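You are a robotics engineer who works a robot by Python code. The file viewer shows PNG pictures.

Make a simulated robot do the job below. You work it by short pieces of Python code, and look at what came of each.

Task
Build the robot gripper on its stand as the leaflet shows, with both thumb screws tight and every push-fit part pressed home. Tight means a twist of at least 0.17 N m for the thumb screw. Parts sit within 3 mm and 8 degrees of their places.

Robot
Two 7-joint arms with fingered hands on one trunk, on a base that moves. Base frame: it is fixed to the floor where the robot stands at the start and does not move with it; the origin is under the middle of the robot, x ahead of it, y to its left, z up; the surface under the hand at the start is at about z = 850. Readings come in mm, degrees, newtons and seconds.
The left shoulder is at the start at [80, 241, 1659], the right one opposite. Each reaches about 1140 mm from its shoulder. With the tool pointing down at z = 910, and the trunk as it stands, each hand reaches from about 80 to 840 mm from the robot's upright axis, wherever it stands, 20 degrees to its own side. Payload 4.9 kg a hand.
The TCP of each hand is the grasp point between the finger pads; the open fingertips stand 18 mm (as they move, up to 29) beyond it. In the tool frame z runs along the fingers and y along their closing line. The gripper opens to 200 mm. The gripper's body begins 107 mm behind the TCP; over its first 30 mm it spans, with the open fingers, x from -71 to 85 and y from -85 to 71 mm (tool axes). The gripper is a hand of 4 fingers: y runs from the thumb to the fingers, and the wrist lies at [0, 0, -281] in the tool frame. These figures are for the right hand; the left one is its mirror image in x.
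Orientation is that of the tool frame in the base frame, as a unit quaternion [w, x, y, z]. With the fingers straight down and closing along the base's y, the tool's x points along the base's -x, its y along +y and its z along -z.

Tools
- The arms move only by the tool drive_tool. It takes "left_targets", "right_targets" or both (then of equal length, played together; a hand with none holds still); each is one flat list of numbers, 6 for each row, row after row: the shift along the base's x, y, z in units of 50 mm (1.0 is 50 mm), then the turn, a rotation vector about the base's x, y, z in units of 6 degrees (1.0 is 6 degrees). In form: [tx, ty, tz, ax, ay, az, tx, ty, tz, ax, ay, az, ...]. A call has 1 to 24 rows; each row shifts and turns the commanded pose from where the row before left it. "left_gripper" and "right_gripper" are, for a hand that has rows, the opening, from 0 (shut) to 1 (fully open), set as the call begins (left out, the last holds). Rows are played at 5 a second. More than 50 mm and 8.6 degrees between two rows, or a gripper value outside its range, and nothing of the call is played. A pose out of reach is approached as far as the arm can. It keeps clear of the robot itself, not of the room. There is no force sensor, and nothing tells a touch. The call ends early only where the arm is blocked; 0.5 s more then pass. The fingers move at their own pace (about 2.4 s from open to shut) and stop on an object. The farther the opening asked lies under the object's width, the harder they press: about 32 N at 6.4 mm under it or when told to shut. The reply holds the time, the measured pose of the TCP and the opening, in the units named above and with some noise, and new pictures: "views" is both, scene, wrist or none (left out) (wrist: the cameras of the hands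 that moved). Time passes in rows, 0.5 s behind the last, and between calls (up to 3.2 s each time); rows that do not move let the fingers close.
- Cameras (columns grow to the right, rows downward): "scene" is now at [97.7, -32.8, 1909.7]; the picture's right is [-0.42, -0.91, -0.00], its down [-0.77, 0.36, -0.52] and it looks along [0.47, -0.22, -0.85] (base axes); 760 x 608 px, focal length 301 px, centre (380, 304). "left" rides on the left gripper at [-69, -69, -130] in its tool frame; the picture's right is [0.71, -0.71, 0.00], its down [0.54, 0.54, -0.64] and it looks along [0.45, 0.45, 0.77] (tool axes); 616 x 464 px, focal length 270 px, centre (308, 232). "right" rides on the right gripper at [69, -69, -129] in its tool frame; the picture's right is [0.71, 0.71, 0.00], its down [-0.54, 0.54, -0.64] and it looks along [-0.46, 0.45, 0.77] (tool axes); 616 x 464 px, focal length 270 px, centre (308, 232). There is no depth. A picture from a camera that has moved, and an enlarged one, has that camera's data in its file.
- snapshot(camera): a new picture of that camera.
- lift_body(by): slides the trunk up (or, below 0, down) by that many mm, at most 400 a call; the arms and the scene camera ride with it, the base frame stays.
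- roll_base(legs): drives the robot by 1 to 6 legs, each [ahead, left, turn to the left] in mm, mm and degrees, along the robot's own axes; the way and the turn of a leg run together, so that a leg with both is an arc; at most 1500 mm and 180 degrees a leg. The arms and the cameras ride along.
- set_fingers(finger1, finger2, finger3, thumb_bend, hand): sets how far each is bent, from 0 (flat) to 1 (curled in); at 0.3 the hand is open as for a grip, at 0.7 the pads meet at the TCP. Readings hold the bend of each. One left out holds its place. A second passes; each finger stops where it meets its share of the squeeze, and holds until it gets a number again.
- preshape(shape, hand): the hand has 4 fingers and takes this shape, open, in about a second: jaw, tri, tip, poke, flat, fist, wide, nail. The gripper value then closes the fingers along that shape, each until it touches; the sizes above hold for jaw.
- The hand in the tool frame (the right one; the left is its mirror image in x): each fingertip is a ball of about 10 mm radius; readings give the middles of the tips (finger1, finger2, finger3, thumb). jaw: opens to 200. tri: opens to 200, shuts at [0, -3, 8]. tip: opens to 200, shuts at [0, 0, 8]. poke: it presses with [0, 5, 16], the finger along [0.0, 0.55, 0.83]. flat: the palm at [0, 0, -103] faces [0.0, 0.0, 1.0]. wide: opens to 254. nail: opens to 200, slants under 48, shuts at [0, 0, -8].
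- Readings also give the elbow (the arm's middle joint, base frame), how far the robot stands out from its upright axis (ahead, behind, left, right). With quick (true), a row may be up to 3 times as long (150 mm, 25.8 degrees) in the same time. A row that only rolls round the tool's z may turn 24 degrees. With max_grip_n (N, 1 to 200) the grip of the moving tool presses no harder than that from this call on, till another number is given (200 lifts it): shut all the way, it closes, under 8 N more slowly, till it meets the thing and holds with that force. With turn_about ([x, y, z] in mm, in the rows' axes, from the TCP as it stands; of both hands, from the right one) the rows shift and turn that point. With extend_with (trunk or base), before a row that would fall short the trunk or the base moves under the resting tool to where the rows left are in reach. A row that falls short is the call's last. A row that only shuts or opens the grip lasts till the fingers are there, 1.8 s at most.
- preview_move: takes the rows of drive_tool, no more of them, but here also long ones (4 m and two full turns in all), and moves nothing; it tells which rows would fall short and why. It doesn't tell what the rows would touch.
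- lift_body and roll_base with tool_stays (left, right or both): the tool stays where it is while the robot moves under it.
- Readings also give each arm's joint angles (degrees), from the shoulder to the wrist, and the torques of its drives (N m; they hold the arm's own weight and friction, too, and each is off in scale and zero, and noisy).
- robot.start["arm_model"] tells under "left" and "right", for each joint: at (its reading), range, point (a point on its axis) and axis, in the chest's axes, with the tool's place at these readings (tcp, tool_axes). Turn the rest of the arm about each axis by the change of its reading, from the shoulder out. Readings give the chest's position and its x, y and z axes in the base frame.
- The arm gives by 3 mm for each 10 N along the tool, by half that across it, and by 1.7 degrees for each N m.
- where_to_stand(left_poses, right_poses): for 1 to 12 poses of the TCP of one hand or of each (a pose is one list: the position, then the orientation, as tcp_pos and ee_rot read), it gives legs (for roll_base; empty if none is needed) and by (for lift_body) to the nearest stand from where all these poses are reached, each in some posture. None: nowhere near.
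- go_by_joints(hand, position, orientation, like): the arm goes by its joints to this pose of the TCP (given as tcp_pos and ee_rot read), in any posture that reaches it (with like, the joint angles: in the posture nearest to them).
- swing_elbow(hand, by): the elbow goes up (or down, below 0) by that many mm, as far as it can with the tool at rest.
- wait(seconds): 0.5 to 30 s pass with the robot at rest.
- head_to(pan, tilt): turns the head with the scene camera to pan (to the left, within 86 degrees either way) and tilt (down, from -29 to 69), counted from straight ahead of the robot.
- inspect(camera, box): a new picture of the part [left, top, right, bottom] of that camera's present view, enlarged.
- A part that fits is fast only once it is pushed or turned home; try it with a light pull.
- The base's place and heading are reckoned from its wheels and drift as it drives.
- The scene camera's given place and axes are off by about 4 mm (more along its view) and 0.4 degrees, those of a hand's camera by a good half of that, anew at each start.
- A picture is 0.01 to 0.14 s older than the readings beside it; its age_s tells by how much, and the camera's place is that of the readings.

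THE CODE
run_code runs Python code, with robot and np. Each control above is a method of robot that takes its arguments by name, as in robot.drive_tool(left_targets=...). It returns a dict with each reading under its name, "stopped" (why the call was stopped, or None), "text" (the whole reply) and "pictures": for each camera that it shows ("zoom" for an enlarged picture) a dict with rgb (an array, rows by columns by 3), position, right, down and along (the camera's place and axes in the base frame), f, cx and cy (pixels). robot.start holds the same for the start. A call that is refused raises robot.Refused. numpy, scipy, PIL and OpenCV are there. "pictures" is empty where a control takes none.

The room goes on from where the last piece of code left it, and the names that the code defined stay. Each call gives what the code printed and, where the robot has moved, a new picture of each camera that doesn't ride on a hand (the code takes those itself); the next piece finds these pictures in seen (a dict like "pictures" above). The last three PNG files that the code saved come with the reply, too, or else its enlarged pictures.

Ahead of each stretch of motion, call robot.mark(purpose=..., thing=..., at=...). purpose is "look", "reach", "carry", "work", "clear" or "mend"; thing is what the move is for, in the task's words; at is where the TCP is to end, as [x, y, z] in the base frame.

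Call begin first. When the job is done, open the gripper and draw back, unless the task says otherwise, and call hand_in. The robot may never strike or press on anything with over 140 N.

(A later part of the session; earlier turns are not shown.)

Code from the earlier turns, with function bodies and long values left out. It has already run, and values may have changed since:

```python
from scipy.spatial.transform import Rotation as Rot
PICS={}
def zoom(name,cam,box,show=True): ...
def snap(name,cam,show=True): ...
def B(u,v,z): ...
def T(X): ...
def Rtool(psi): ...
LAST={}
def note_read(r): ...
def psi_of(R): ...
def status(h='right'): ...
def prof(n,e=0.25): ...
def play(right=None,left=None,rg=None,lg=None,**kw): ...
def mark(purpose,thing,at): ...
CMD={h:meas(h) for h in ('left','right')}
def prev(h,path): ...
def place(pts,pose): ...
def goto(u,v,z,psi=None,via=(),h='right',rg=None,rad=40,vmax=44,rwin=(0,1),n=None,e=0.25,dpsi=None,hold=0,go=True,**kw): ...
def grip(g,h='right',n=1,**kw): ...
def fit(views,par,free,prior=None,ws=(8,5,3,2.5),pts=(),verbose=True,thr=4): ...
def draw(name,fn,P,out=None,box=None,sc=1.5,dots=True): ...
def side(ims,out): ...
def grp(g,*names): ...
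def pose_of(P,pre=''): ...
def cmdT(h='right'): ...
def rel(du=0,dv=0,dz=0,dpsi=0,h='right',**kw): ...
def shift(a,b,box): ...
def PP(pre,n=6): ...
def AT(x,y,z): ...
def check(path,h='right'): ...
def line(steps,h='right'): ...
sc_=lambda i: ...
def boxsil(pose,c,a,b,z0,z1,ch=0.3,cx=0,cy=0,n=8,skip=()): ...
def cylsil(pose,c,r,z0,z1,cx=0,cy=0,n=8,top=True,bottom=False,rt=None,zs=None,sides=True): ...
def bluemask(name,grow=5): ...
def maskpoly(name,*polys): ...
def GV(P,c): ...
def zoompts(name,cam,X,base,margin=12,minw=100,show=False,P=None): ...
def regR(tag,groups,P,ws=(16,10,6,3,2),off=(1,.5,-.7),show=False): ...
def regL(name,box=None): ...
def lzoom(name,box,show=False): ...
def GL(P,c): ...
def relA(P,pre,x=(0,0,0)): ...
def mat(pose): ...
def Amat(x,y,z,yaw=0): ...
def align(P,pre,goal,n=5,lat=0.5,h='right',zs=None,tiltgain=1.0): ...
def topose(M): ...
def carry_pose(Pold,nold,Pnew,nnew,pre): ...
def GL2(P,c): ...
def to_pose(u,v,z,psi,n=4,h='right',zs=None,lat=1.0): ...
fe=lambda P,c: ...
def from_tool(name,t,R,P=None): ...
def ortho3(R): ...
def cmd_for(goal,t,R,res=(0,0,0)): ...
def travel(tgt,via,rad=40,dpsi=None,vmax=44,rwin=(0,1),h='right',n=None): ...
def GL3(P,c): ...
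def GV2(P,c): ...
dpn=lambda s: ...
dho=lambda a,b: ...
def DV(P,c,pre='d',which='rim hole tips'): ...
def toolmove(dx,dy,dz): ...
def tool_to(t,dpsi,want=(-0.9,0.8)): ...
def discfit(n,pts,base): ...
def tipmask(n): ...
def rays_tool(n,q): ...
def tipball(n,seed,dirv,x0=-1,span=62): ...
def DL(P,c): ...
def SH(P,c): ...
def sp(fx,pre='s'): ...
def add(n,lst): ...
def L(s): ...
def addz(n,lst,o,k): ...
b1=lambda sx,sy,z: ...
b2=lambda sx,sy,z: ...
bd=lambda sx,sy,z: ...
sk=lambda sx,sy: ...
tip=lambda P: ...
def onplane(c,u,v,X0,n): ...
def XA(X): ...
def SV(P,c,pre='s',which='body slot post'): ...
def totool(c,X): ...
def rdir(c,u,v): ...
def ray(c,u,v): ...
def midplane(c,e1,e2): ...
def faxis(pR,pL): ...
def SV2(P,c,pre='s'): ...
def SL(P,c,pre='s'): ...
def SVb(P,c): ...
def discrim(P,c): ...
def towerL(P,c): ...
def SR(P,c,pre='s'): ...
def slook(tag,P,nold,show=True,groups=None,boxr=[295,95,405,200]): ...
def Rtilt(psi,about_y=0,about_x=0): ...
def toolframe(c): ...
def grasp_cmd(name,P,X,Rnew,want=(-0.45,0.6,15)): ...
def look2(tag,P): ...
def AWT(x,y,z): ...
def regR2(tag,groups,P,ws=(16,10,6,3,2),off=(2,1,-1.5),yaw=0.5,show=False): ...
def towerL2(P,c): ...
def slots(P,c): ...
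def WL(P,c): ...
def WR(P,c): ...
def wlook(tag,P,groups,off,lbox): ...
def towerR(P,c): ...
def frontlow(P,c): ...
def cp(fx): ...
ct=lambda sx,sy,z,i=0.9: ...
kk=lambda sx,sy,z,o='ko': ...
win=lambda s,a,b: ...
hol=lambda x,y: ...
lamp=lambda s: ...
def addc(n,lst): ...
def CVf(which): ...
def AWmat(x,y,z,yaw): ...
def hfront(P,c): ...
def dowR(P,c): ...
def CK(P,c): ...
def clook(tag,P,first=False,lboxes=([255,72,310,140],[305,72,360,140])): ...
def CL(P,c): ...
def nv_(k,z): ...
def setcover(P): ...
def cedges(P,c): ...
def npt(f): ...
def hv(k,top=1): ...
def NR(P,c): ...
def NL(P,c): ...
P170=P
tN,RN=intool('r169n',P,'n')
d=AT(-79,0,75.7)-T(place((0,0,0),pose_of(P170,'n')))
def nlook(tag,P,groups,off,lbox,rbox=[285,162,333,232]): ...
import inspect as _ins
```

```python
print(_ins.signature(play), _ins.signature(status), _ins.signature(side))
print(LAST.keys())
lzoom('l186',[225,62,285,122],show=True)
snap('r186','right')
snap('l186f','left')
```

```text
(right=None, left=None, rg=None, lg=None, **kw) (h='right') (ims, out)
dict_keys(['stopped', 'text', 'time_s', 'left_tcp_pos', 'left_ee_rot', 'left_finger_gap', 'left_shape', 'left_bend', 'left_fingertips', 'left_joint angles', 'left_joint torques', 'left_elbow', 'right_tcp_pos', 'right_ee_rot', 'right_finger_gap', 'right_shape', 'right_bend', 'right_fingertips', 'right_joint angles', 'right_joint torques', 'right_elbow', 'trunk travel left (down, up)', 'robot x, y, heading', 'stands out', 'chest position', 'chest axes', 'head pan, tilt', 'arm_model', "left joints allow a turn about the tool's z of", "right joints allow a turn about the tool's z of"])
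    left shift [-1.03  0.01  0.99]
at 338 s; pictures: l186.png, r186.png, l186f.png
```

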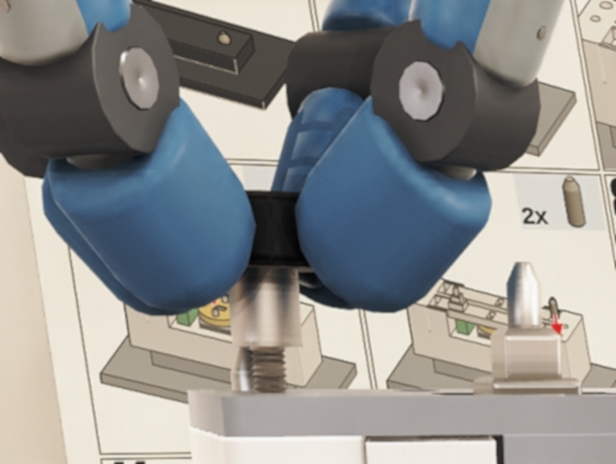

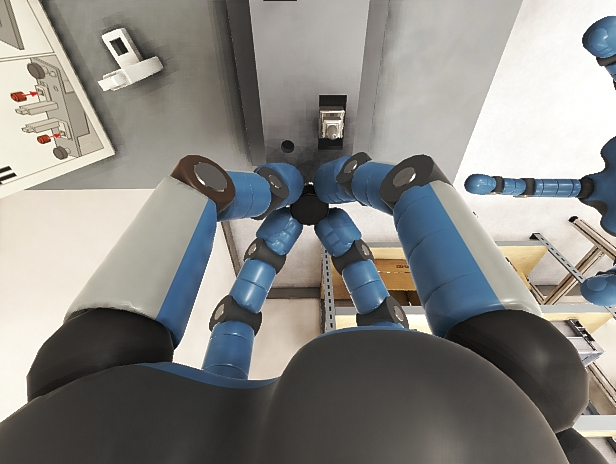

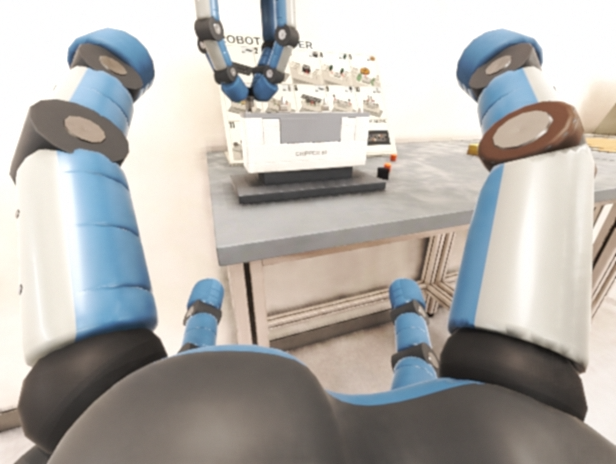

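```python
mark('work','thumb screw',(-394.7,626.1,985))
r=play(right=line([(0,0,-1),(0,0,-1)]))
lzoom('l187',[232,72,276,122],show=True)
```

```text
left shift [-0.17 -0.03  0.99]
at 339 s; pictures: scene, l187.png
```

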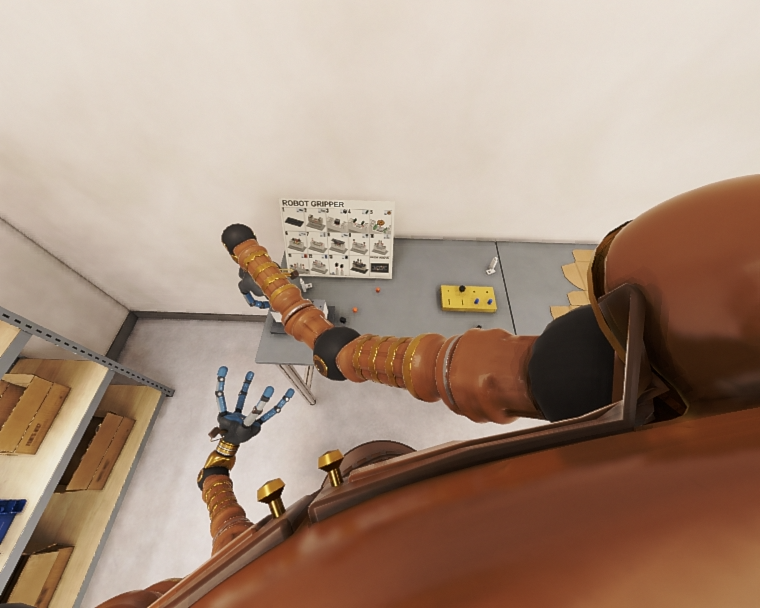

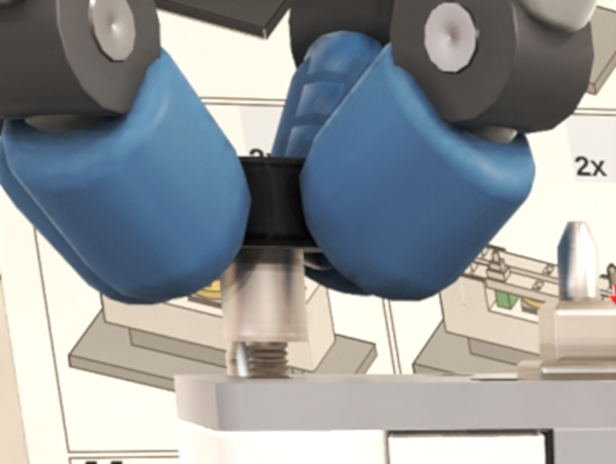

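```python
status()
print(LAST["right joints allow a turn about the tool's z of"])
```

```text
right t=338.6 T [-396.4  625.3  989.4] psi 224.14 tilt [-0.12 -0.23] | cmd [-394.7  626.1  989.1] psi 224.20 err [-1.7 -0.8  0.3] gap 19.4 stop None
   tips [[18.6, 0.4, 7.1], [0.1, 20.0, 7.5], [-18.6, -0.5, 7.9], [0.1, -17.5, 7.7]] q [-39.3, 40.1, 28.1, 59.6, -17.4, -95.8, -91.7] tau [0.22, 30.34, -3.29, 11.23, -0.3, -0.45, -0.07]
[280.0, -90.0]
at 339 s; pictures: none, as the robot has not moved
```

```python
r=play(right=line([(0,0,-.8),(0,0,-.7)])); status()
lzoom('l188',[232,72,276,122],show=True)
```

```text
right t=339.2 T [-395.2  626.5  988.8] psi 224.14 tilt [-0.12 -0.23] | cmd [-394.7  626.1  987.6] psi 224.20 err [-0.5  0.4  1.2] gap 19.2 stop None
   tips [[18.6, 0.4, 7.1], [0.1, 20.0, 7.5], [-18.6, -0.5, 7.9], [0.1, -17.5, 7.7]] q [-39.3, 40.0, 28.1, 59.6, -17.4, -95.7, -91.7] tau [0.26, 29.4, -3.16, 10.82, -0.41, -0.69, -0.05]
    left shift [1.62 0.15 1.  ]
at 339 s; pictures: scene, l188.png
```

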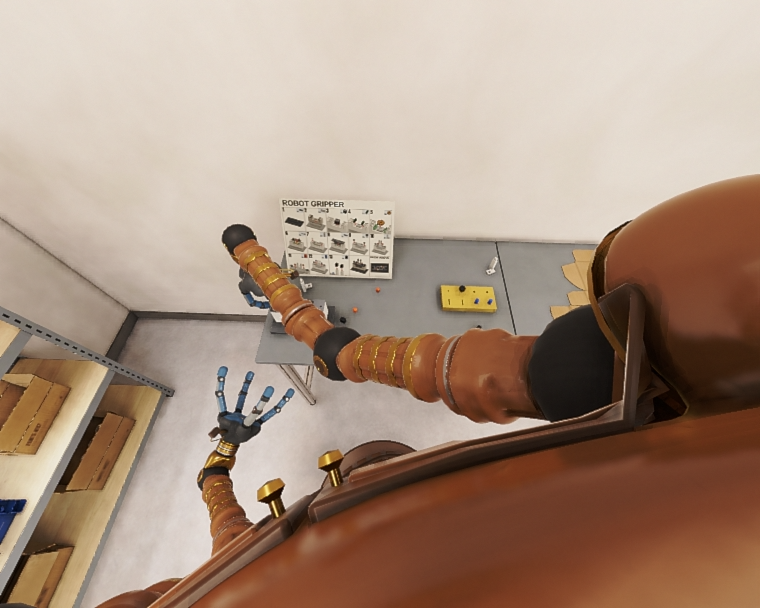

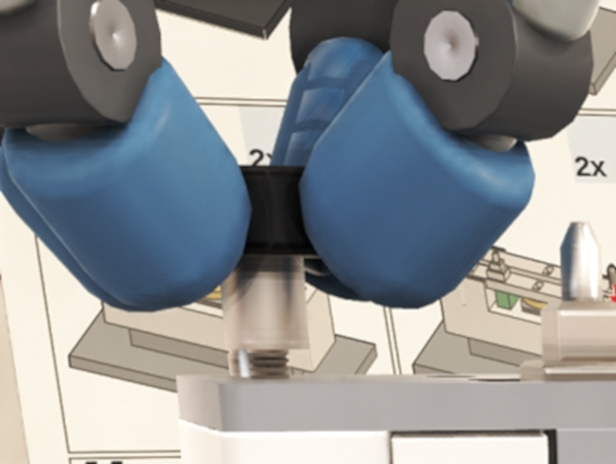

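```python
SAX=np.array([-0.4,0.55,0])
def spin(dpsi,dz,step=15,ax=None,e=0.25,zwin=(0,1),d=(0,0)):
    ax=SAX if ax is None else ax
    p0,R0=CMD['right']; n=max(2,int(np.ceil(abs(dpsi)/step*1.0)))
    while True:
        f=np.array(prof(n,e)); 
        if np.abs(np.diff(np.r_[0,f])).max()*abs(dpsi)<=step: break
        n+=1
    c=p0+R0@ax; out=[]
    for a in f:
        R=R0@Rot.from_euler('z',-dpsi*a,degrees=True).as_matrix(); b=np.clip((a-zwin[0])/(zwin[1]-zwin[0]),0,1)
        out.append((c-R@ax+B(d[0]*b,d[1]*b,dz*b),R))
    return out
path=spin(-120,-1.5,step=18,zwin=(0,.6)); print(len(path),psi_of(path[-1][1]),T(path[-1][0])); check(path)
try:
    r=play(right=path); status()
except robot.Refused as e: print('refused',e)
lzoom('l189',[232,72,276,122],show=True)
```

```text
9 104.2 [-395.59697977  625.33230214  986.11965112]
rows 9 q end [-49.  46.  51.  59. -34. -92.  20.] min margin [ 58.  78.  96.  57. 130.  19.  85.] max step 15.4 leaf 112.0
right t=341.5 T [-397.   624.6  987.6] psi 103.77 tilt [0.25 0.26] | cmd [-395.6  625.3  986.1] psi 104.20 err [-1.5 -0.7  1.5] gap 19.8 stop None
   tips [[18.6, 0.4, 7.1], [0.1, 20.0, 7.5], [-18.2, 0.2, 8.0], [0.0, -17.9, 6.8]] q [-48.9, 45.4, 50.3, 59.1, -33.5, -91.5, 20.7] tau [1.46, 30.14, -5.81, 9.02, -0.4, 0.11, 0.02]
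    left shift [-0.54  0.75  0.99]
at 341 s; pictures: scene, l189.png
```

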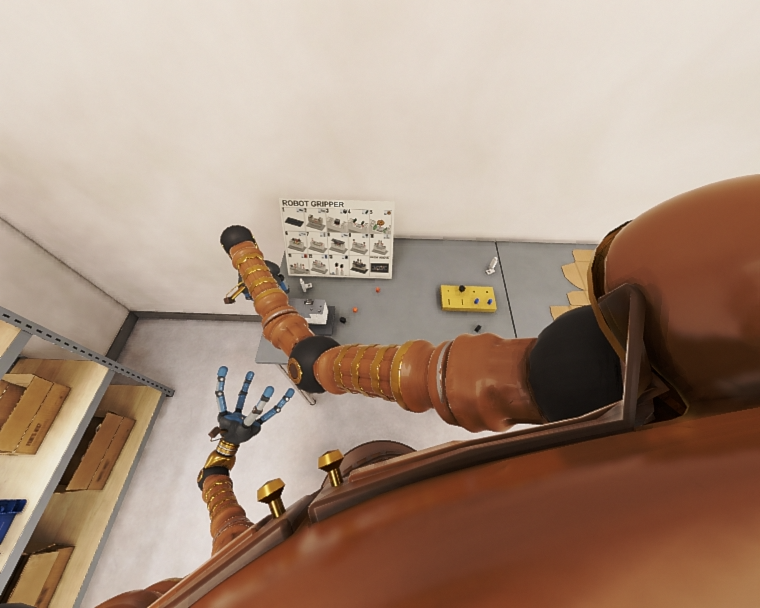

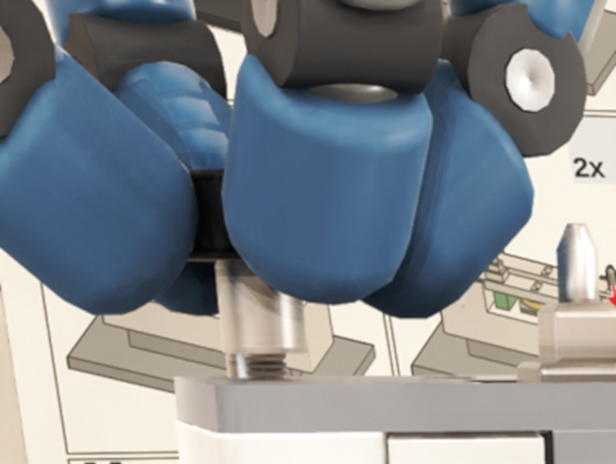

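```python
print(LAST["right joints allow a turn about the tool's z of"])
SAX=np.array([-0.2,0.3,0])
path=spin(-134,-0.4,step=20,d=(0.4,0)); print(len(path),psi_of(path[-1][1]),T(path[-1][0])); check(path)
r=play(right=path); status(); print(LAST["right joints allow a turn about the tool's z of"])
lzoom('l190',[232,72,276,122],show=True)
```

```text
[160.0, -210.0]
9 330.2 [-395.23761776  625.99484251  985.71965112]
rows 9 q end [-55.  54.  73.  59. -51. -84. 146.] min margin [ 52.  70.  74.  57. 113.  24.  26.] max step 17.5 leaf 111.6
right t=343.7 T [-398.1  625.6  988.4] psi 329.87 tilt [-0.12 -0.23] | cmd [-395.2  626.   985.7] psi 330.20 err [-2.8 -0.4  2.7] gap 19.8 stop None
   tips [[18.6, 0.4, 7.1], [0.4, 19.0, 8.3], [-18.2, 0.2, 8.0], [0.0, -17.9, 6.8]] q [-54.7, 54.1, 72.6, 58.9, -50.7, -84.5, 146.6] tau [1.26, 28.43, -7.97, 6.37, -1.04, -1.11, -0.07]
[30.0, -340.0]
    left shift [0.7  0.21 0.99]
at 344 s; pictures: scene, l190.png
```

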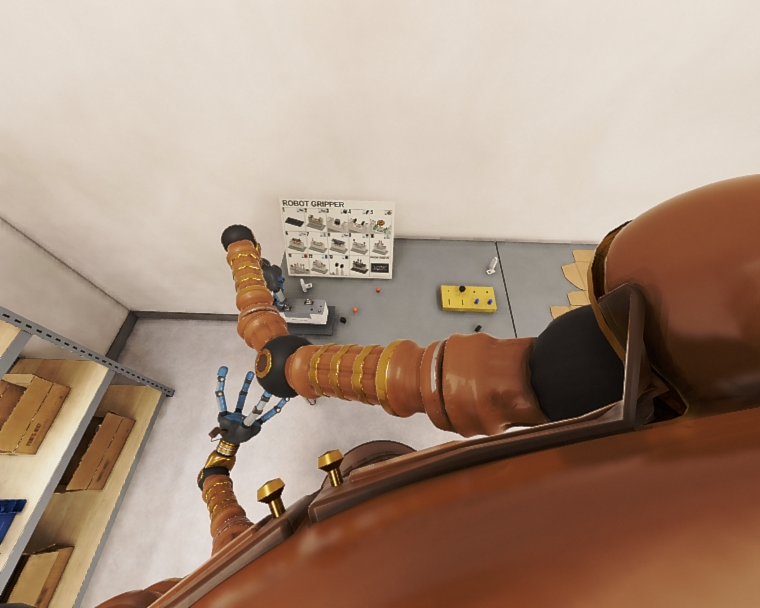

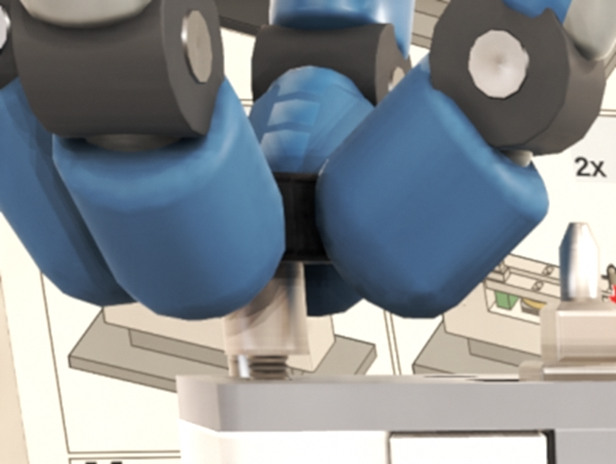

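```python
def rewind(dpsi,uv,z_end,lift=6,step=23.5):
    p0,R0=CMD['right']; sp=spin(dpsi,0,step=step,ax=np.zeros(3),e=0.2); n=len(sp)+1
    R1=sp[-1][1]; c0=T(p0); c1=np.r_[np.array(uv)-T(R1@SAX)[:2],z_end]; out=[]
    Rs=[R0]+[R for _,R in sp]
    for i in range(n):
        a=(i+1)/n; up=min(1,(i+1)/3); dn=np.clip((n-1-i)/3,0,1)
        zt=z_end+lift; z=c0[2]+(zt-c0[2])*up if i<n/2 else z_end+lift*dn
        out.append((B(c0[0]+(c1[0]-c0[0])*a,c0[1]+(c1[1]-c0[1])*a,z),Rs[i]))
    return out
UV1=(T(CMD['right'][0]+CMD['right'][1]@SAX))[:2]; print(UV1)
path=rewind(328,UV1,987.3); check(path); print([round(T(p)[2],1) for p,_ in path], psi_of(path[-1][1])); print(prev('right',path))
```

```text
[-395.07668292  625.67219723]
rows 18 q end [ -31.   39.   12.   59.   -8.  -97. -160.] min margin [ 52.  70.  75.  57. 113.  18.  12.] max step 21.5 leaf 115.6
[np.float64(988.2), np.float64(990.8), np.float64(993.3), np.float64(993.3), np.float64(993.3), np.float64(993.3), np.float64(993.3), np.float64(993.3), np.float64(993.3), np.float64(993.3), np.float64(993.3), np.float64(993.3), np.float64(993.3), np.float64(993.3), np.float64(993.3), np.float64(991.3), np.float64(989.3), np.float64(987.3)] 298.2
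every row is in reach
at 344 s; pictures: scene
```

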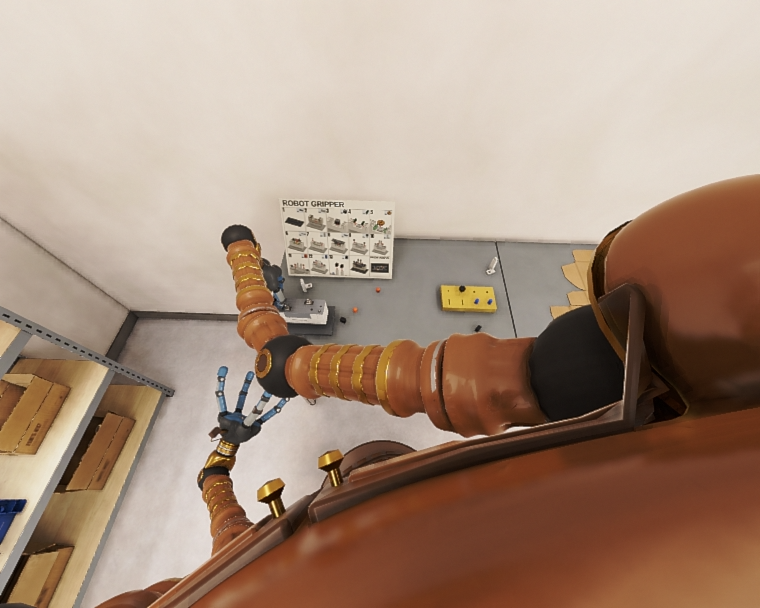

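```python
def do_rewind(dpsi,uv,z_end,g=0.16,unload=1.6,lift=6):
    c=CMD['right']; pre=line([(0,0,unload),(0,0,0)]); CMD['right']=pre[-1]
    try: path=pre+rewind(dpsi,uv,z_end,lift=lift)
    finally: CMD['right']=c
    r=play(right=path,rg=g); status(); return r
r=do_rewind(328,UV1,987.3)
lzoom('l192',[232,72,276,122],show=True); zoom('r192','right',[270,160,350,240])
```

```text
Traceback (most recent call last):
  File "code256", line 6, in <module>
    r=do_rewind(328,UV1,987.3)
  File "code256", line 5, in do_rewind
    r=play(right=path,rg=g); status(); return r
Refused: row 5 steps farther than a row can; nothing moved
at 344 s; pictures: scene
```

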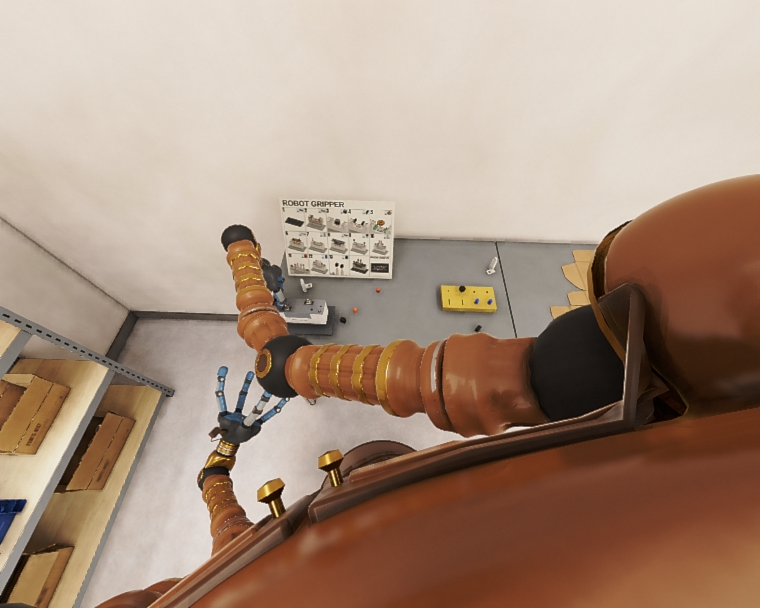

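```python
def rewind(dpsi,uv,z_end,lift=6,unload=1.6):
    p0,R0=CMD['right']; c0=T(p0); R1=R0@Rot.from_euler('z',-dpsi,degrees=True).as_matrix(); c1=np.r_[np.array(uv)-T(R1@SAX)[:2],z_end]
    mid=dpsi-2*(3+8.4+16); m=int(np.ceil(mid/23.5)); turns=[0,0,3,8.4,16]+[mid/m]*m+[16,8.4,3]; zt=z_end+lift; z0=c0[2]+unload
    zs=[z0,z0,(z0+zt)/2,zt,zt]+[zt]*m+[zt,z_end+lift/2,z_end]; out=[]; a=0
    for t_,z in zip(turns,zs):
        a+=t_; f=a/dpsi; out.append((B(c0[0]+(c1[0]-c0[0])*f,c0[1]+(c1[1]-c0[1])*f,z),R0@Rot.from_euler('z',-a,degrees=True).as_matrix()))
    return out
path=rewind(328,UV1,987.3); check(path)
r=play(right=path,rg=0.16); status()
lzoom('l192',[232,72,276,122],show=True); zoom('r192','right',[270,160,350,240])
```

```text
rows 20 q end [ -31.   39.   12.   59.   -8.  -97. -160.] min margin [ 52.  70.  75.  57. 113.  17.  12.] max step 21.5 leaf 114.2
right t=348.2 T [-396.1  624.8  988.3] psi 298.30 tilt [0.25 0.04] | cmd [-395.   626.   987.3] psi 298.20 err [-1.1 -1.3  1. ] gap 33.4 stop None
   tips [[24.8, 0.2, 7.4], [-0.1, 25.5, 7.6], [-26.8, 0.0, 7.8], [0.3, -25.4, 7.7]] q [-32.1, 38.5, 13.2, 59.0, -8.4, -96.6, -160.5] tau [-0.35, 31.54, -0.95, 12.03, -0.11, -0.08, 0.02]
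    left shift [ 0.86 -0.32  0.99]
at 348 s; pictures: scene, l192.png, r192.png
```

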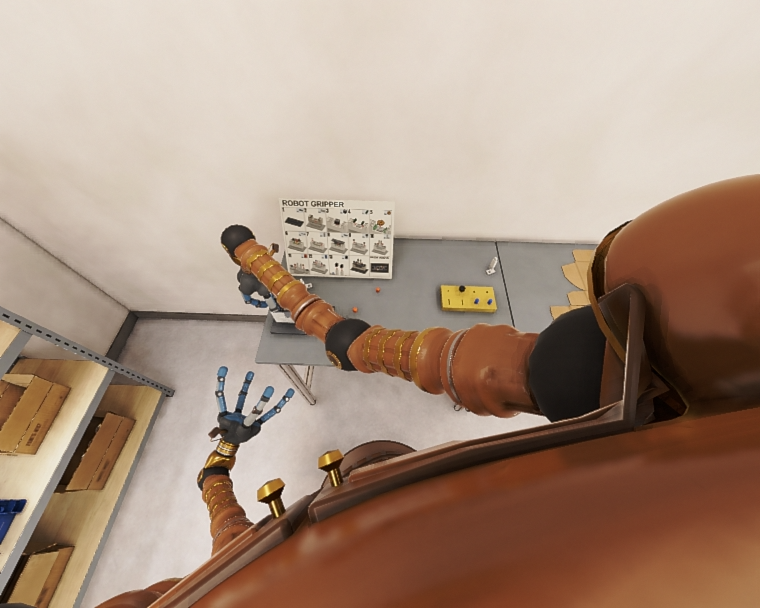

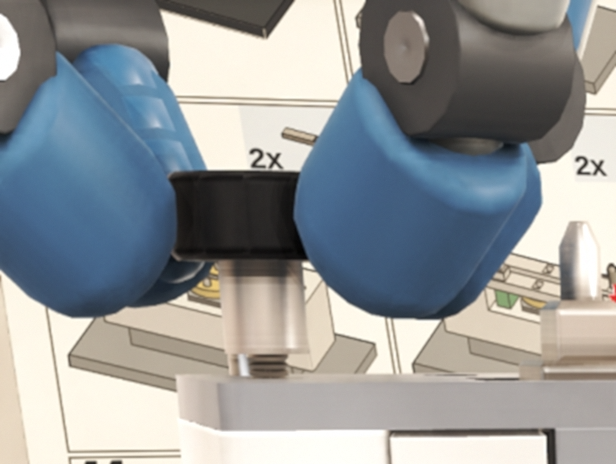

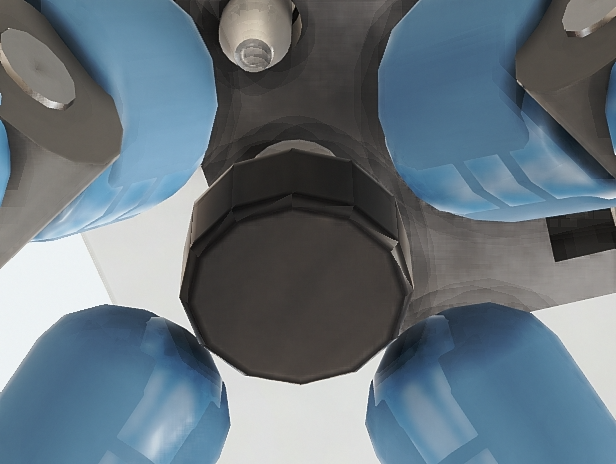

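```python
def stroke(dpsi,dz,N=18,step=21,hold=3):
    path=[CMD['right']]*hold+spin(dpsi,dz,step=step,e=0.18); check(path)
    r=play(right=path,rg=0,max_grip_n=N); status(); return r
r=stroke(-335,-1.1)
lzoom('l193',[232,72,276,122],show=True); zoom('r193','right',[270,160,350,240])
```

```text
rows 22 q end [-55.  55.  74.  59. -52. -84. 153.] min margin [ 52.  69.  73.  57. 112.  18.  11.] max step 19.4 leaf 110.6
right t=353.5 T [-395.7  626.   985.3] psi 323.15 tilt [ 0.2  -0.36] | cmd [-395.2  626.   986.2] psi 323.20 err [-0.5 -0.  -0.9] gap 22.5 stop None
   tips [[17.9, 0.4, 7.3], [-0.4, 18.5, 6.2], [-18.8, 0.0, 7.2], [0.4, -19.2, 7.2]] q [-54.8, 54.7, 74.0, 58.5, -52.2, -83.8, 153.1] tau [-1.32, 33.21, -11.21, 6.42, 0.46, -0.19, -0.04]
    left shift [ 1.3  -0.3   0.99]
at 353 s; pictures: scene, l193.png, r193.png
```

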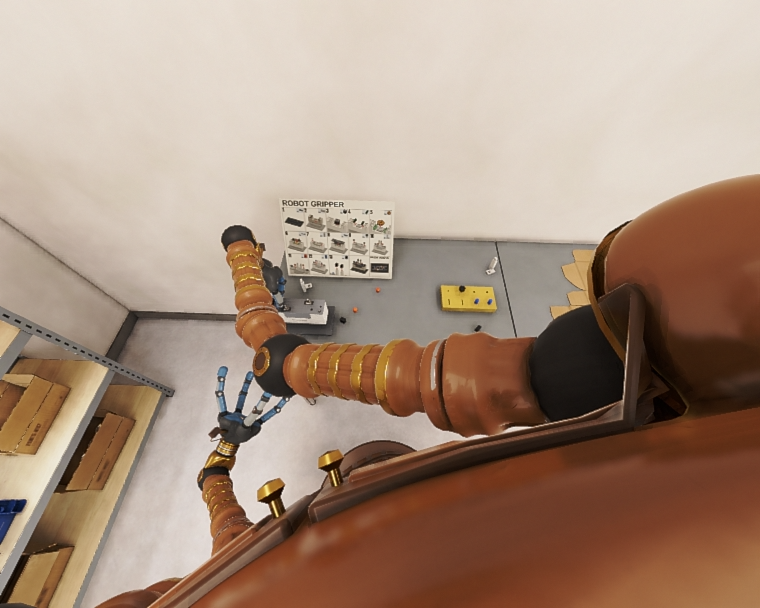

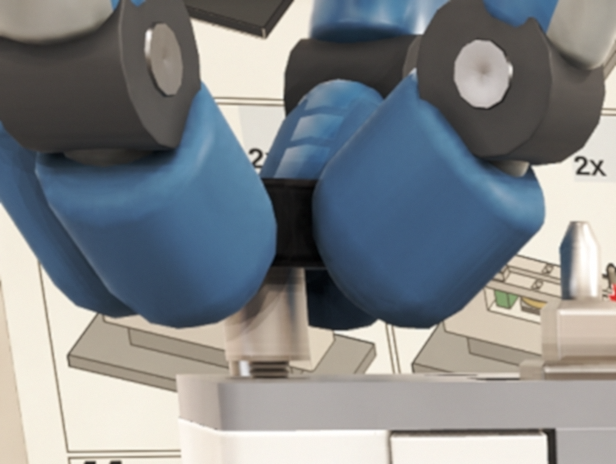

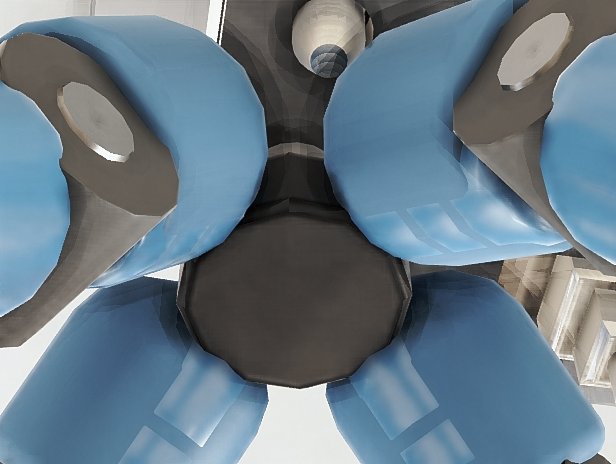

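```python
r=play(right=rewind(337,UV1,987.2,unload=0),rg=0.16); status()
r=stroke(-340,-1.2)
lzoom('l194',[232,72,276,122],show=True); zoom('r194','right',[270,160,350,240])
```

```text
right t=358.7 T [-396.2  627.1  987.5] psi 300.32 tilt [0.25 0.05] | cmd [-395.1  626.   987.2] psi 300.20 err [-1.1  1.1  0.3] gap 31.4 stop None
   tips [[25.8, 0.2, 7.9], [-0.1, 25.3, 8.2], [-25.6, 0.8, 8.5], [-1.1, -26.8, 7.5]] q [-31.2, 38.5, 11.5, 58.8, -7.4, -96.6, -162.1] tau [0.26, 31.54, -0.75, 11.46, -0.27, -0.21, 0.02]
rows 22 q end [-55.  55.  74.  59. -52. -84. 156.] min margin [ 52.  69.  73.  56. 112.  18.  10.] max step 19.6 leaf 110.8
right t=364.7 T [-396.8  625.3  984.6] psi 319.84 tilt [-0.03 -0.23] | cmd [-395.2  626.   986. ] psi 320.20 err [-1.7 -0.7 -1.4] gap 20.4 stop None
   tips [[18.4, 0.3, 8.1], [0.2, 19.4, 7.1], [-18.9, -0.3, 8.5], [-0.7, -17.7, 7.3]] q [-54.9, 54.8, 74.4, 58.5, -52.3, -83.4, 156.1] tau [-0.93, 31.26, -10.26, 5.82, 0.22, -0.31, -0.07]
    left shift [ 0.38 -0.22  0.99]
at 365 s; pictures: scene, l194.png, r194.png
```

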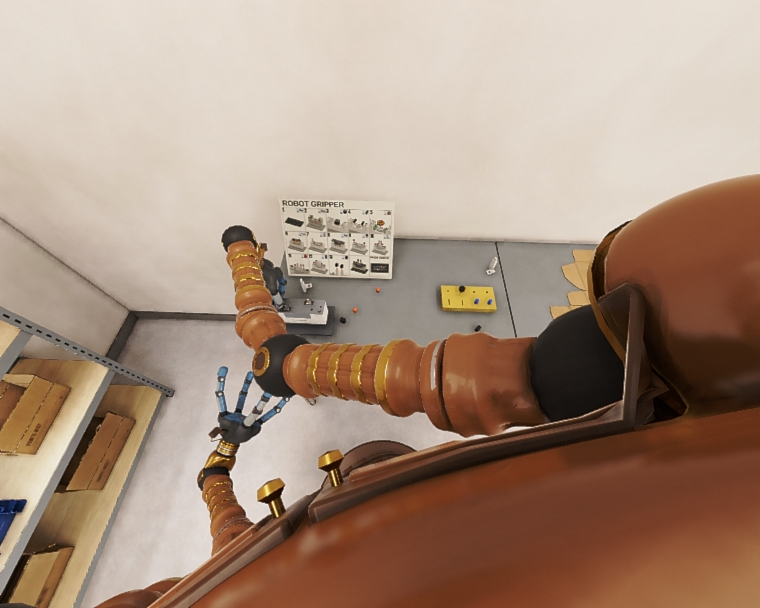

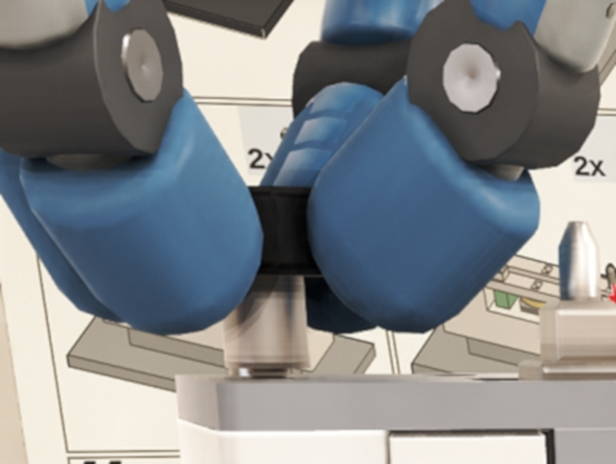

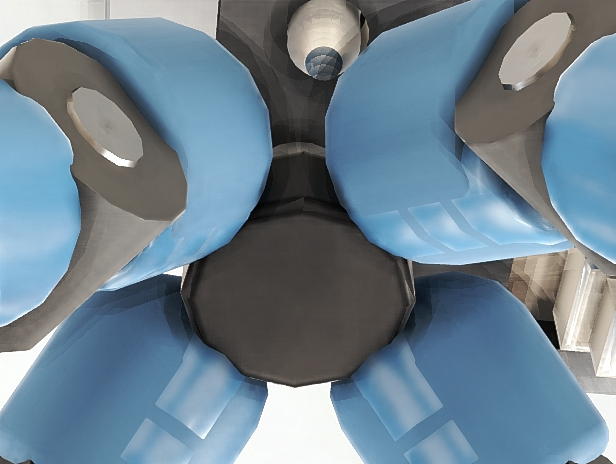

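```python
r=play(right=rewind(340,UV1,987.1,unload=0),rg=0.16); status()
r=stroke(-280,-0.9)
lzoom('l195',[232,72,276,122],show=True); zoom('r195','right',[270,160,350,240])
```

```text
right t=370.2 T [-396.1  626.6  986.8] psi 300.32 tilt [0.14 0.08] | cmd [-395.1  626.   987.1] psi 300.20 err [-1.1  0.5 -0.3] gap 31.5 stop None
   tips [[26.0, 0.4, 6.9], [-0.7, 25.8, 8.6], [-24.0, 0.2, 8.4], [0.2, -24.5, 8.3]] q [-32.0, 38.5, 13.1, 58.9, -8.2, -96.4, -162.5] tau [-0.72, 31.04, -0.91, 11.81, -0.23, -0.05, 0.0]
rows 19 q end [-53.  51.  66.  58. -45. -87.  99.] min margin [ 54.  73.  81.  56. 119.  19.  10.] max step 19.1 leaf 111.0
right t=375.0 T [-397.8  624.6  984.9] psi 20.01 tilt [ 0.24 -0.27] | cmd [-395.4  625.8  986.2] psi 20.20 err [-2.4 -1.2 -1.3] gap 21.5 stop None
   tips [[18.6, -0.1, 7.1], [-1.1, 20.2, 7.0], [-18.6, -0.7, 6.8], [-0.2, -17.6, 6.5]] q [-52.9, 50.7, 64.9, 58.3, -44.6, -87.0, 99.6] tau [0.81, 33.04, -9.81, 9.11, -0.32, 0.36, -0.08]
    left shift [ 1.35 -0.41  0.99]
at 375 s; pictures: scene, l195.png, r195.png
```

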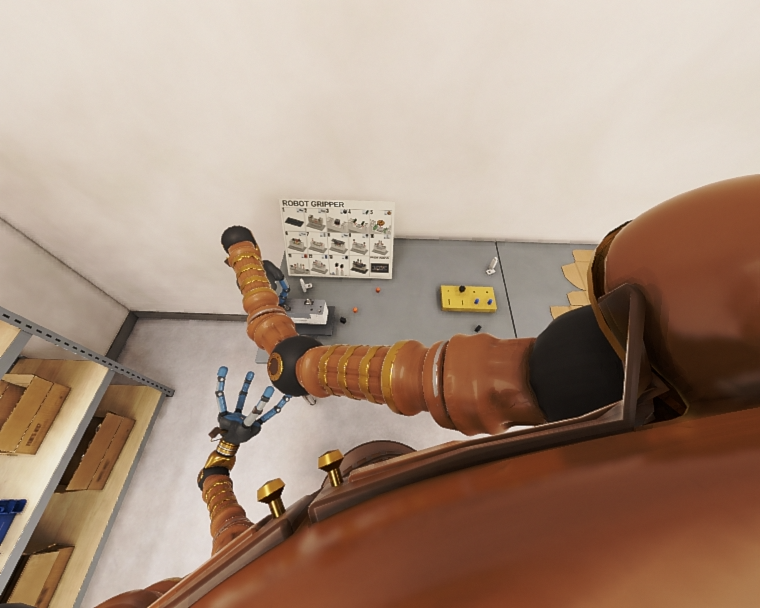

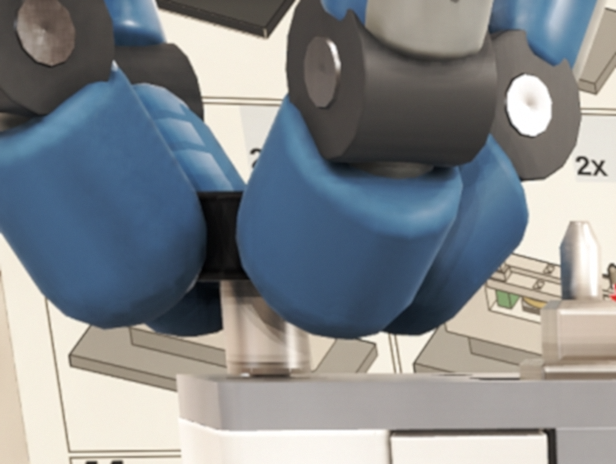

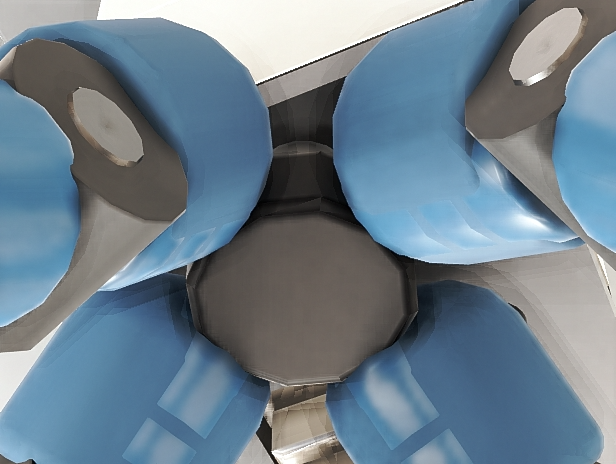

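```python
r=play(right=spin(-60,-0.2,step=14)); status()
lzoom('l196',[240,100,262,117],show=True); zoom('r196','right',[270,160,350,240])
```

```text
right t=377.1 T [-397.4  624.6  985.2] psi 320.41 tilt [-0.04 -0.34] | cmd [-395.2  626.   986. ] psi 320.20 err [-2.2 -1.4 -0.8] gap 20.9 stop None
   tips [[18.6, -0.1, 7.1], [-0.3, 19.1, 6.4], [-18.6, -0.7, 6.8], [0.3, -18.5, 8.2]] q [-55.0, 54.7, 74.2, 58.6, -52.0, -83.6, 155.9] tau [-0.18, 33.52, -11.07, 7.67, -0.23, -0.45, -0.01]
    left shift [ 0.95 -0.6   0.99]
at 377 s; pictures: scene, l196.png, r196.png
```

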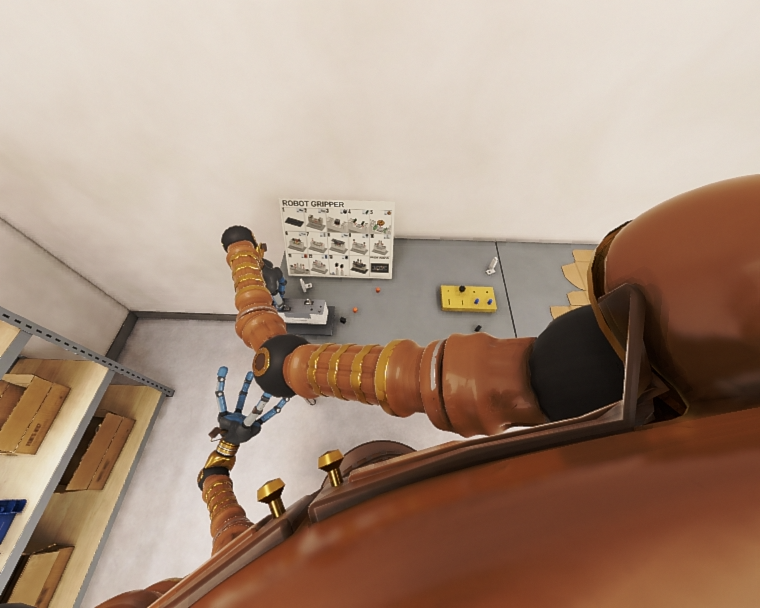

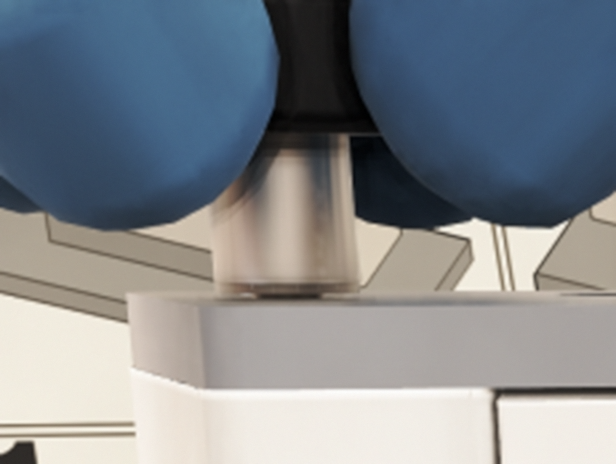

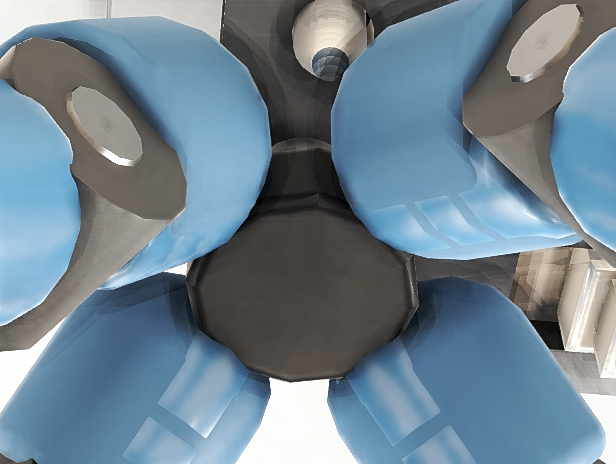

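```python
r=play(right=rewind(270,UV1,986.7,unload=0),rg=0.16); status()
r=stroke(-90,-1.5,N=24,step=16)
lzoom('l197',[240,100,262,117],show=True); zoom('r197','right',[270,160,350,240])
```

```text
right t=382.3 T [-395.8  625.2  985.4] psi 230.07 tilt [0.09 0.07] | cmd [-394.7  625.8  986.7] psi 230.20 err [-1.  -0.6 -1.3] gap 32.0 stop None
   tips [[26.5, 0.2, 7.3], [-0.3, 25.3, 8.3], [-26.0, 0.4, 7.7], [0.2, -26.3, 7.6]] q [-38.4, 39.7, 25.9, 59.2, -16.3, -95.5, -96.8] tau [-0.17, 31.01, -2.9, 11.45, -0.22, -0.15, 0.03]
rows 10 q end [-46.  43.  43.  59. -28. -93. -13.] min margin [ 61.  81. 104.  57. 136.  19.  75.] max step 13.9 leaf 110.7
right t=385.5 T [-395.6  624.5  984.2] psi 139.84 tilt [ 0.11 -0.01] | cmd [-395.   625.3  985.2] psi 140.20 err [-0.6 -0.9 -1. ] gap 20.5 stop None
   tips [[18.2, -1.1, 7.2], [-0.1, 18.7, 7.1], [-19.5, -0.1, 7.2], [0.1, -18.2, 6.8]] q [-45.6, 43.0, 42.1, 58.9, -27.3, -93.0, -12.5] tau [-1.57, 32.4, -6.1, 10.5, 0.51, 0.07, -0.03]
    left shift [-0.32  0.29  0.99]
at 386 s; pictures: scene, l197.png, r197.png
```

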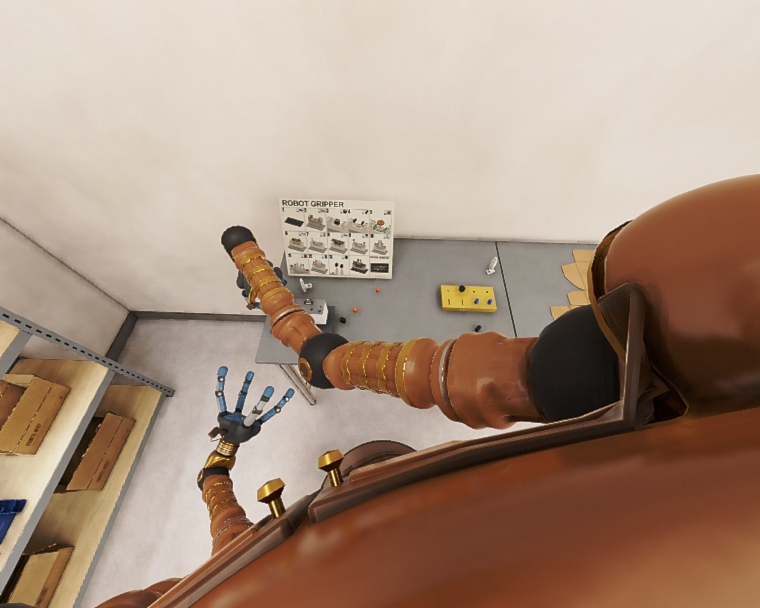

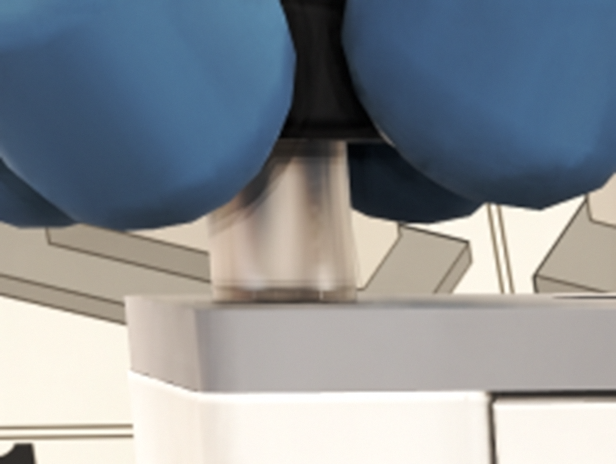

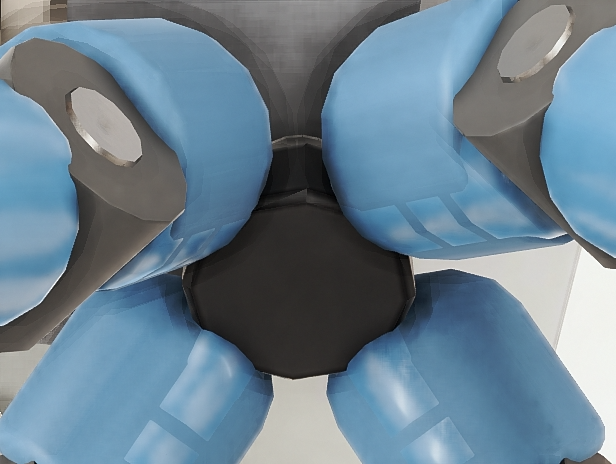

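```python
def t7(): return LAST['right_joint torques'][6]
for i in range(6):
    r=play(right=spin(-16,-0.4 if i<3 else -0.05,step=8.4)); status()
    if t7()>0.07: break
lzoom('l198',[240,100,262,117],show=True); zoom('r198','right',[270,160,350,240])
```

```text
right t=386.3 T [-395.7  624.3  984. ] psi 124.22 tilt [ 0.19 -0.17] | cmd [-395.1  625.3  984.8] psi 124.20 err [-0.6 -1.  -0.8] gap 20.5 stop None
   tips [[17.9, -0.1, 7.3], [-0.1, 18.7, 7.1], [-19.5, -0.1, 7.2], [0.1, -18.2, 6.8]] q [-47.1, 44.3, 46.3, 58.5, -30.3, -92.2, 1.8] tau [-1.14, 30.17, -5.61, 8.72, 0.13, -0.1, -0.02]
right t=387.2 T [-395.7  624.3  984. ] psi 107.92 tilt [-0.11  0.04] | cmd [-395.2  625.3  984.4] psi 108.20 err [-0.6 -1.  -0.4] gap 20.5 stop None
   tips [[17.9, -0.1, 7.3], [-0.1, 18.7, 7.1], [-19.5, -0.1, 7.2], [0.1, -18.2, 6.8]] q [-48.2, 44.9, 48.8, 58.8, -32.0, -91.5, 17.1] tau [0.17, 29.7, -6.29, 8.66, -0.19, -0.32, 0.03]
right t=387.9 T [-395.9  624.3  983.9] psi 92.25 tilt [ 0.1  -0.06] | cmd [-395.3  625.4  984. ] psi 92.20 err [-0.6 -1.  -0.1] gap 20.5 stop None
   tips [[17.9, -0.1, 7.3], [-0.1, 18.7, 7.1], [-19.5, -0.1, 7.2], [0.1, -18.2, 6.8]] q [-49.0, 45.7, 51.2, 58.7, -33.8, -91.1, 32.1] tau [-0.44, 28.65, -5.77, 8.62, -0.24, -0.36, -0.03]
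right t=388.6 T [-395.9  624.3  983.8] psi 75.93 tilt [ 0.11 -0.23] | cmd [-395.3  625.4  984. ] psi 76.20 err [-0.5 -1.1 -0.2] gap 20.5 stop None
   tips [[17.9, -0.1, 7.3], [-0.1, 18.7, 7.1], [-19.5, -0.1, 7.2], [0.1, -18.2, 6.8]] q [-50.2, 47.0, 55.2, 58.5, -36.8, -90.0, 46.9] tau [-0.41, 28.88, -6.18, 8.2, -0.41, -0.64, -0.07]
right t=389.3 T [-395.9  624.   983.7] psi 59.99 tilt [0.08 0.08] | cmd [-395.4  625.5  983.9] psi 60.20 err [-0.5 -1.6 -0.2] gap 20.5 stop None
   tips [[19.0, -0.3, 6.6], [-0.1, 18.7, 7.1], [-19.5, -0.1, 7.2], [0.1, -18.2, 6.8]] q [-51.2, 47.7, 57.5, 58.8, -38.6, -89.2, 62.0] tau [0.43, 28.35, -6.4, 7.9, -0.41, -0.5, -0.03]
right t=390.0 T [-396.   624.3  983.7] psi 44.14 tilt [ 0.16 -0.03] | cmd [-395.4  625.6  983.9] psi 44.20 err [-0.5 -1.3 -0.2] gap 20.5 stop None
   tips [[17.9, -0.9, 6.9], [-0.1, 18.7, 7.1], [-19.5, -0.1, 7.2], [0.1, -18.2, 6.8]] q [-51.7, 48.6, 59.8, 58.6, -40.4, -88.6, 77.1] tau [-0.38, 29.06, -7.07, 7.87, -0.26, -0.46, -0.05]
    left shift [1.65 0.28 0.99]
at 390 s; pictures: scene, l198.png, r198.png
```

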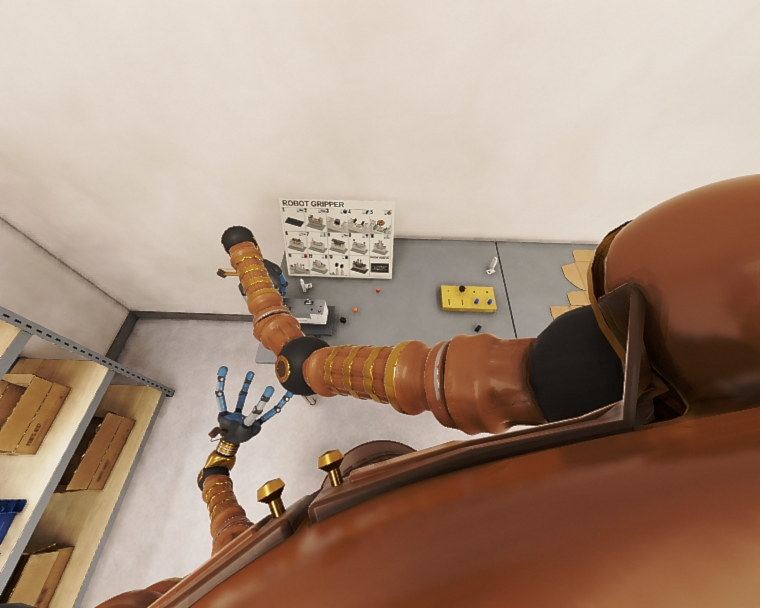

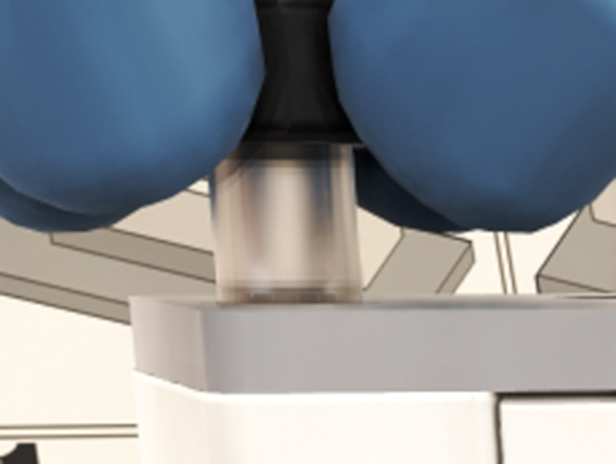

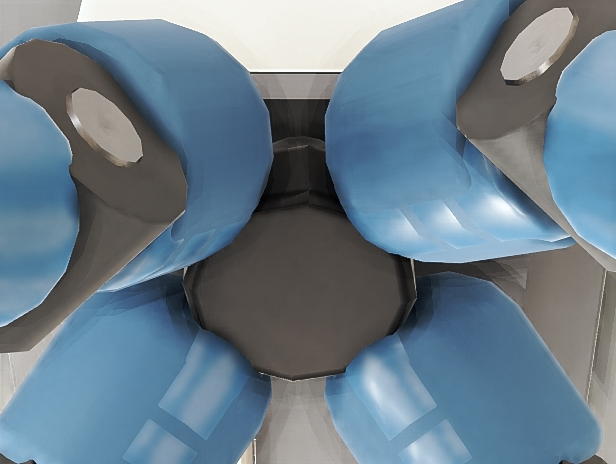

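```python
for i in range(4):
    r=play(right=spin(-21,-0.05,step=11)); status()
    if t7()>0.07: break
lzoom('l199',[240,100,262,117],show=True); zoom('r199','right',[270,160,350,240])
```

```text
right t=390.7 T [-396.8  625.4  983.3] psi 23.10 tilt [ 0.04 -0.36] | cmd [-395.4  625.7  983.8] psi 23.20 err [-1.4 -0.3 -0.5] gap 20.5 stop None
   tips [[17.9, -0.9, 6.9], [-0.1, 18.7, 7.1], [-19.5, -0.1, 7.2], [0.1, -18.2, 6.8]] q [-52.8, 50.6, 64.5, 58.4, -44.1, -87.2, 96.3] tau [-0.04, 29.57, -7.76, 7.16, -0.22, 0.1, -0.04]
right t=391.4 T [-396.6  625.4  983.2] psi 2.18 tilt [ 0.06 -0.22] | cmd [-395.4  625.9  983.8] psi 2.20 err [-1.2 -0.4 -0.6] gap 20.5 stop None
   tips [[17.9, -0.9, 6.9], [-0.1, 18.7, 7.1], [-19.5, -0.1, 7.2], [0.1, -18.2, 6.8]] q [-53.5, 51.7, 67.3, 58.4, -46.3, -86.2, 116.3] tau [-0.22, 28.6, -7.75, 6.85, -0.33, -0.49, 0.03]
right t=392.1 T [-396.5  625.5  983.2] psi 341.46 tilt [-0.09 -0.35] | cmd [-395.3  626.   983.7] psi 341.20 err [-1.2 -0.5 -0.5] gap 20.8 stop None
   tips [[18.9, -1.3, 6.7], [-0.1, 18.7, 7.1], [-19.0, -0.1, 7.2], [0.1, -18.2, 6.8]] q [-54.1, 52.8, 70.0, 58.5, -48.5, -85.3, 136.0] tau [0.12, 28.56, -7.73, 6.75, -0.49, -0.42, 0.14]
    left shift [1.6  0.29 0.99]
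at 392 s; pictures: scene, l199.png, r199.png
```

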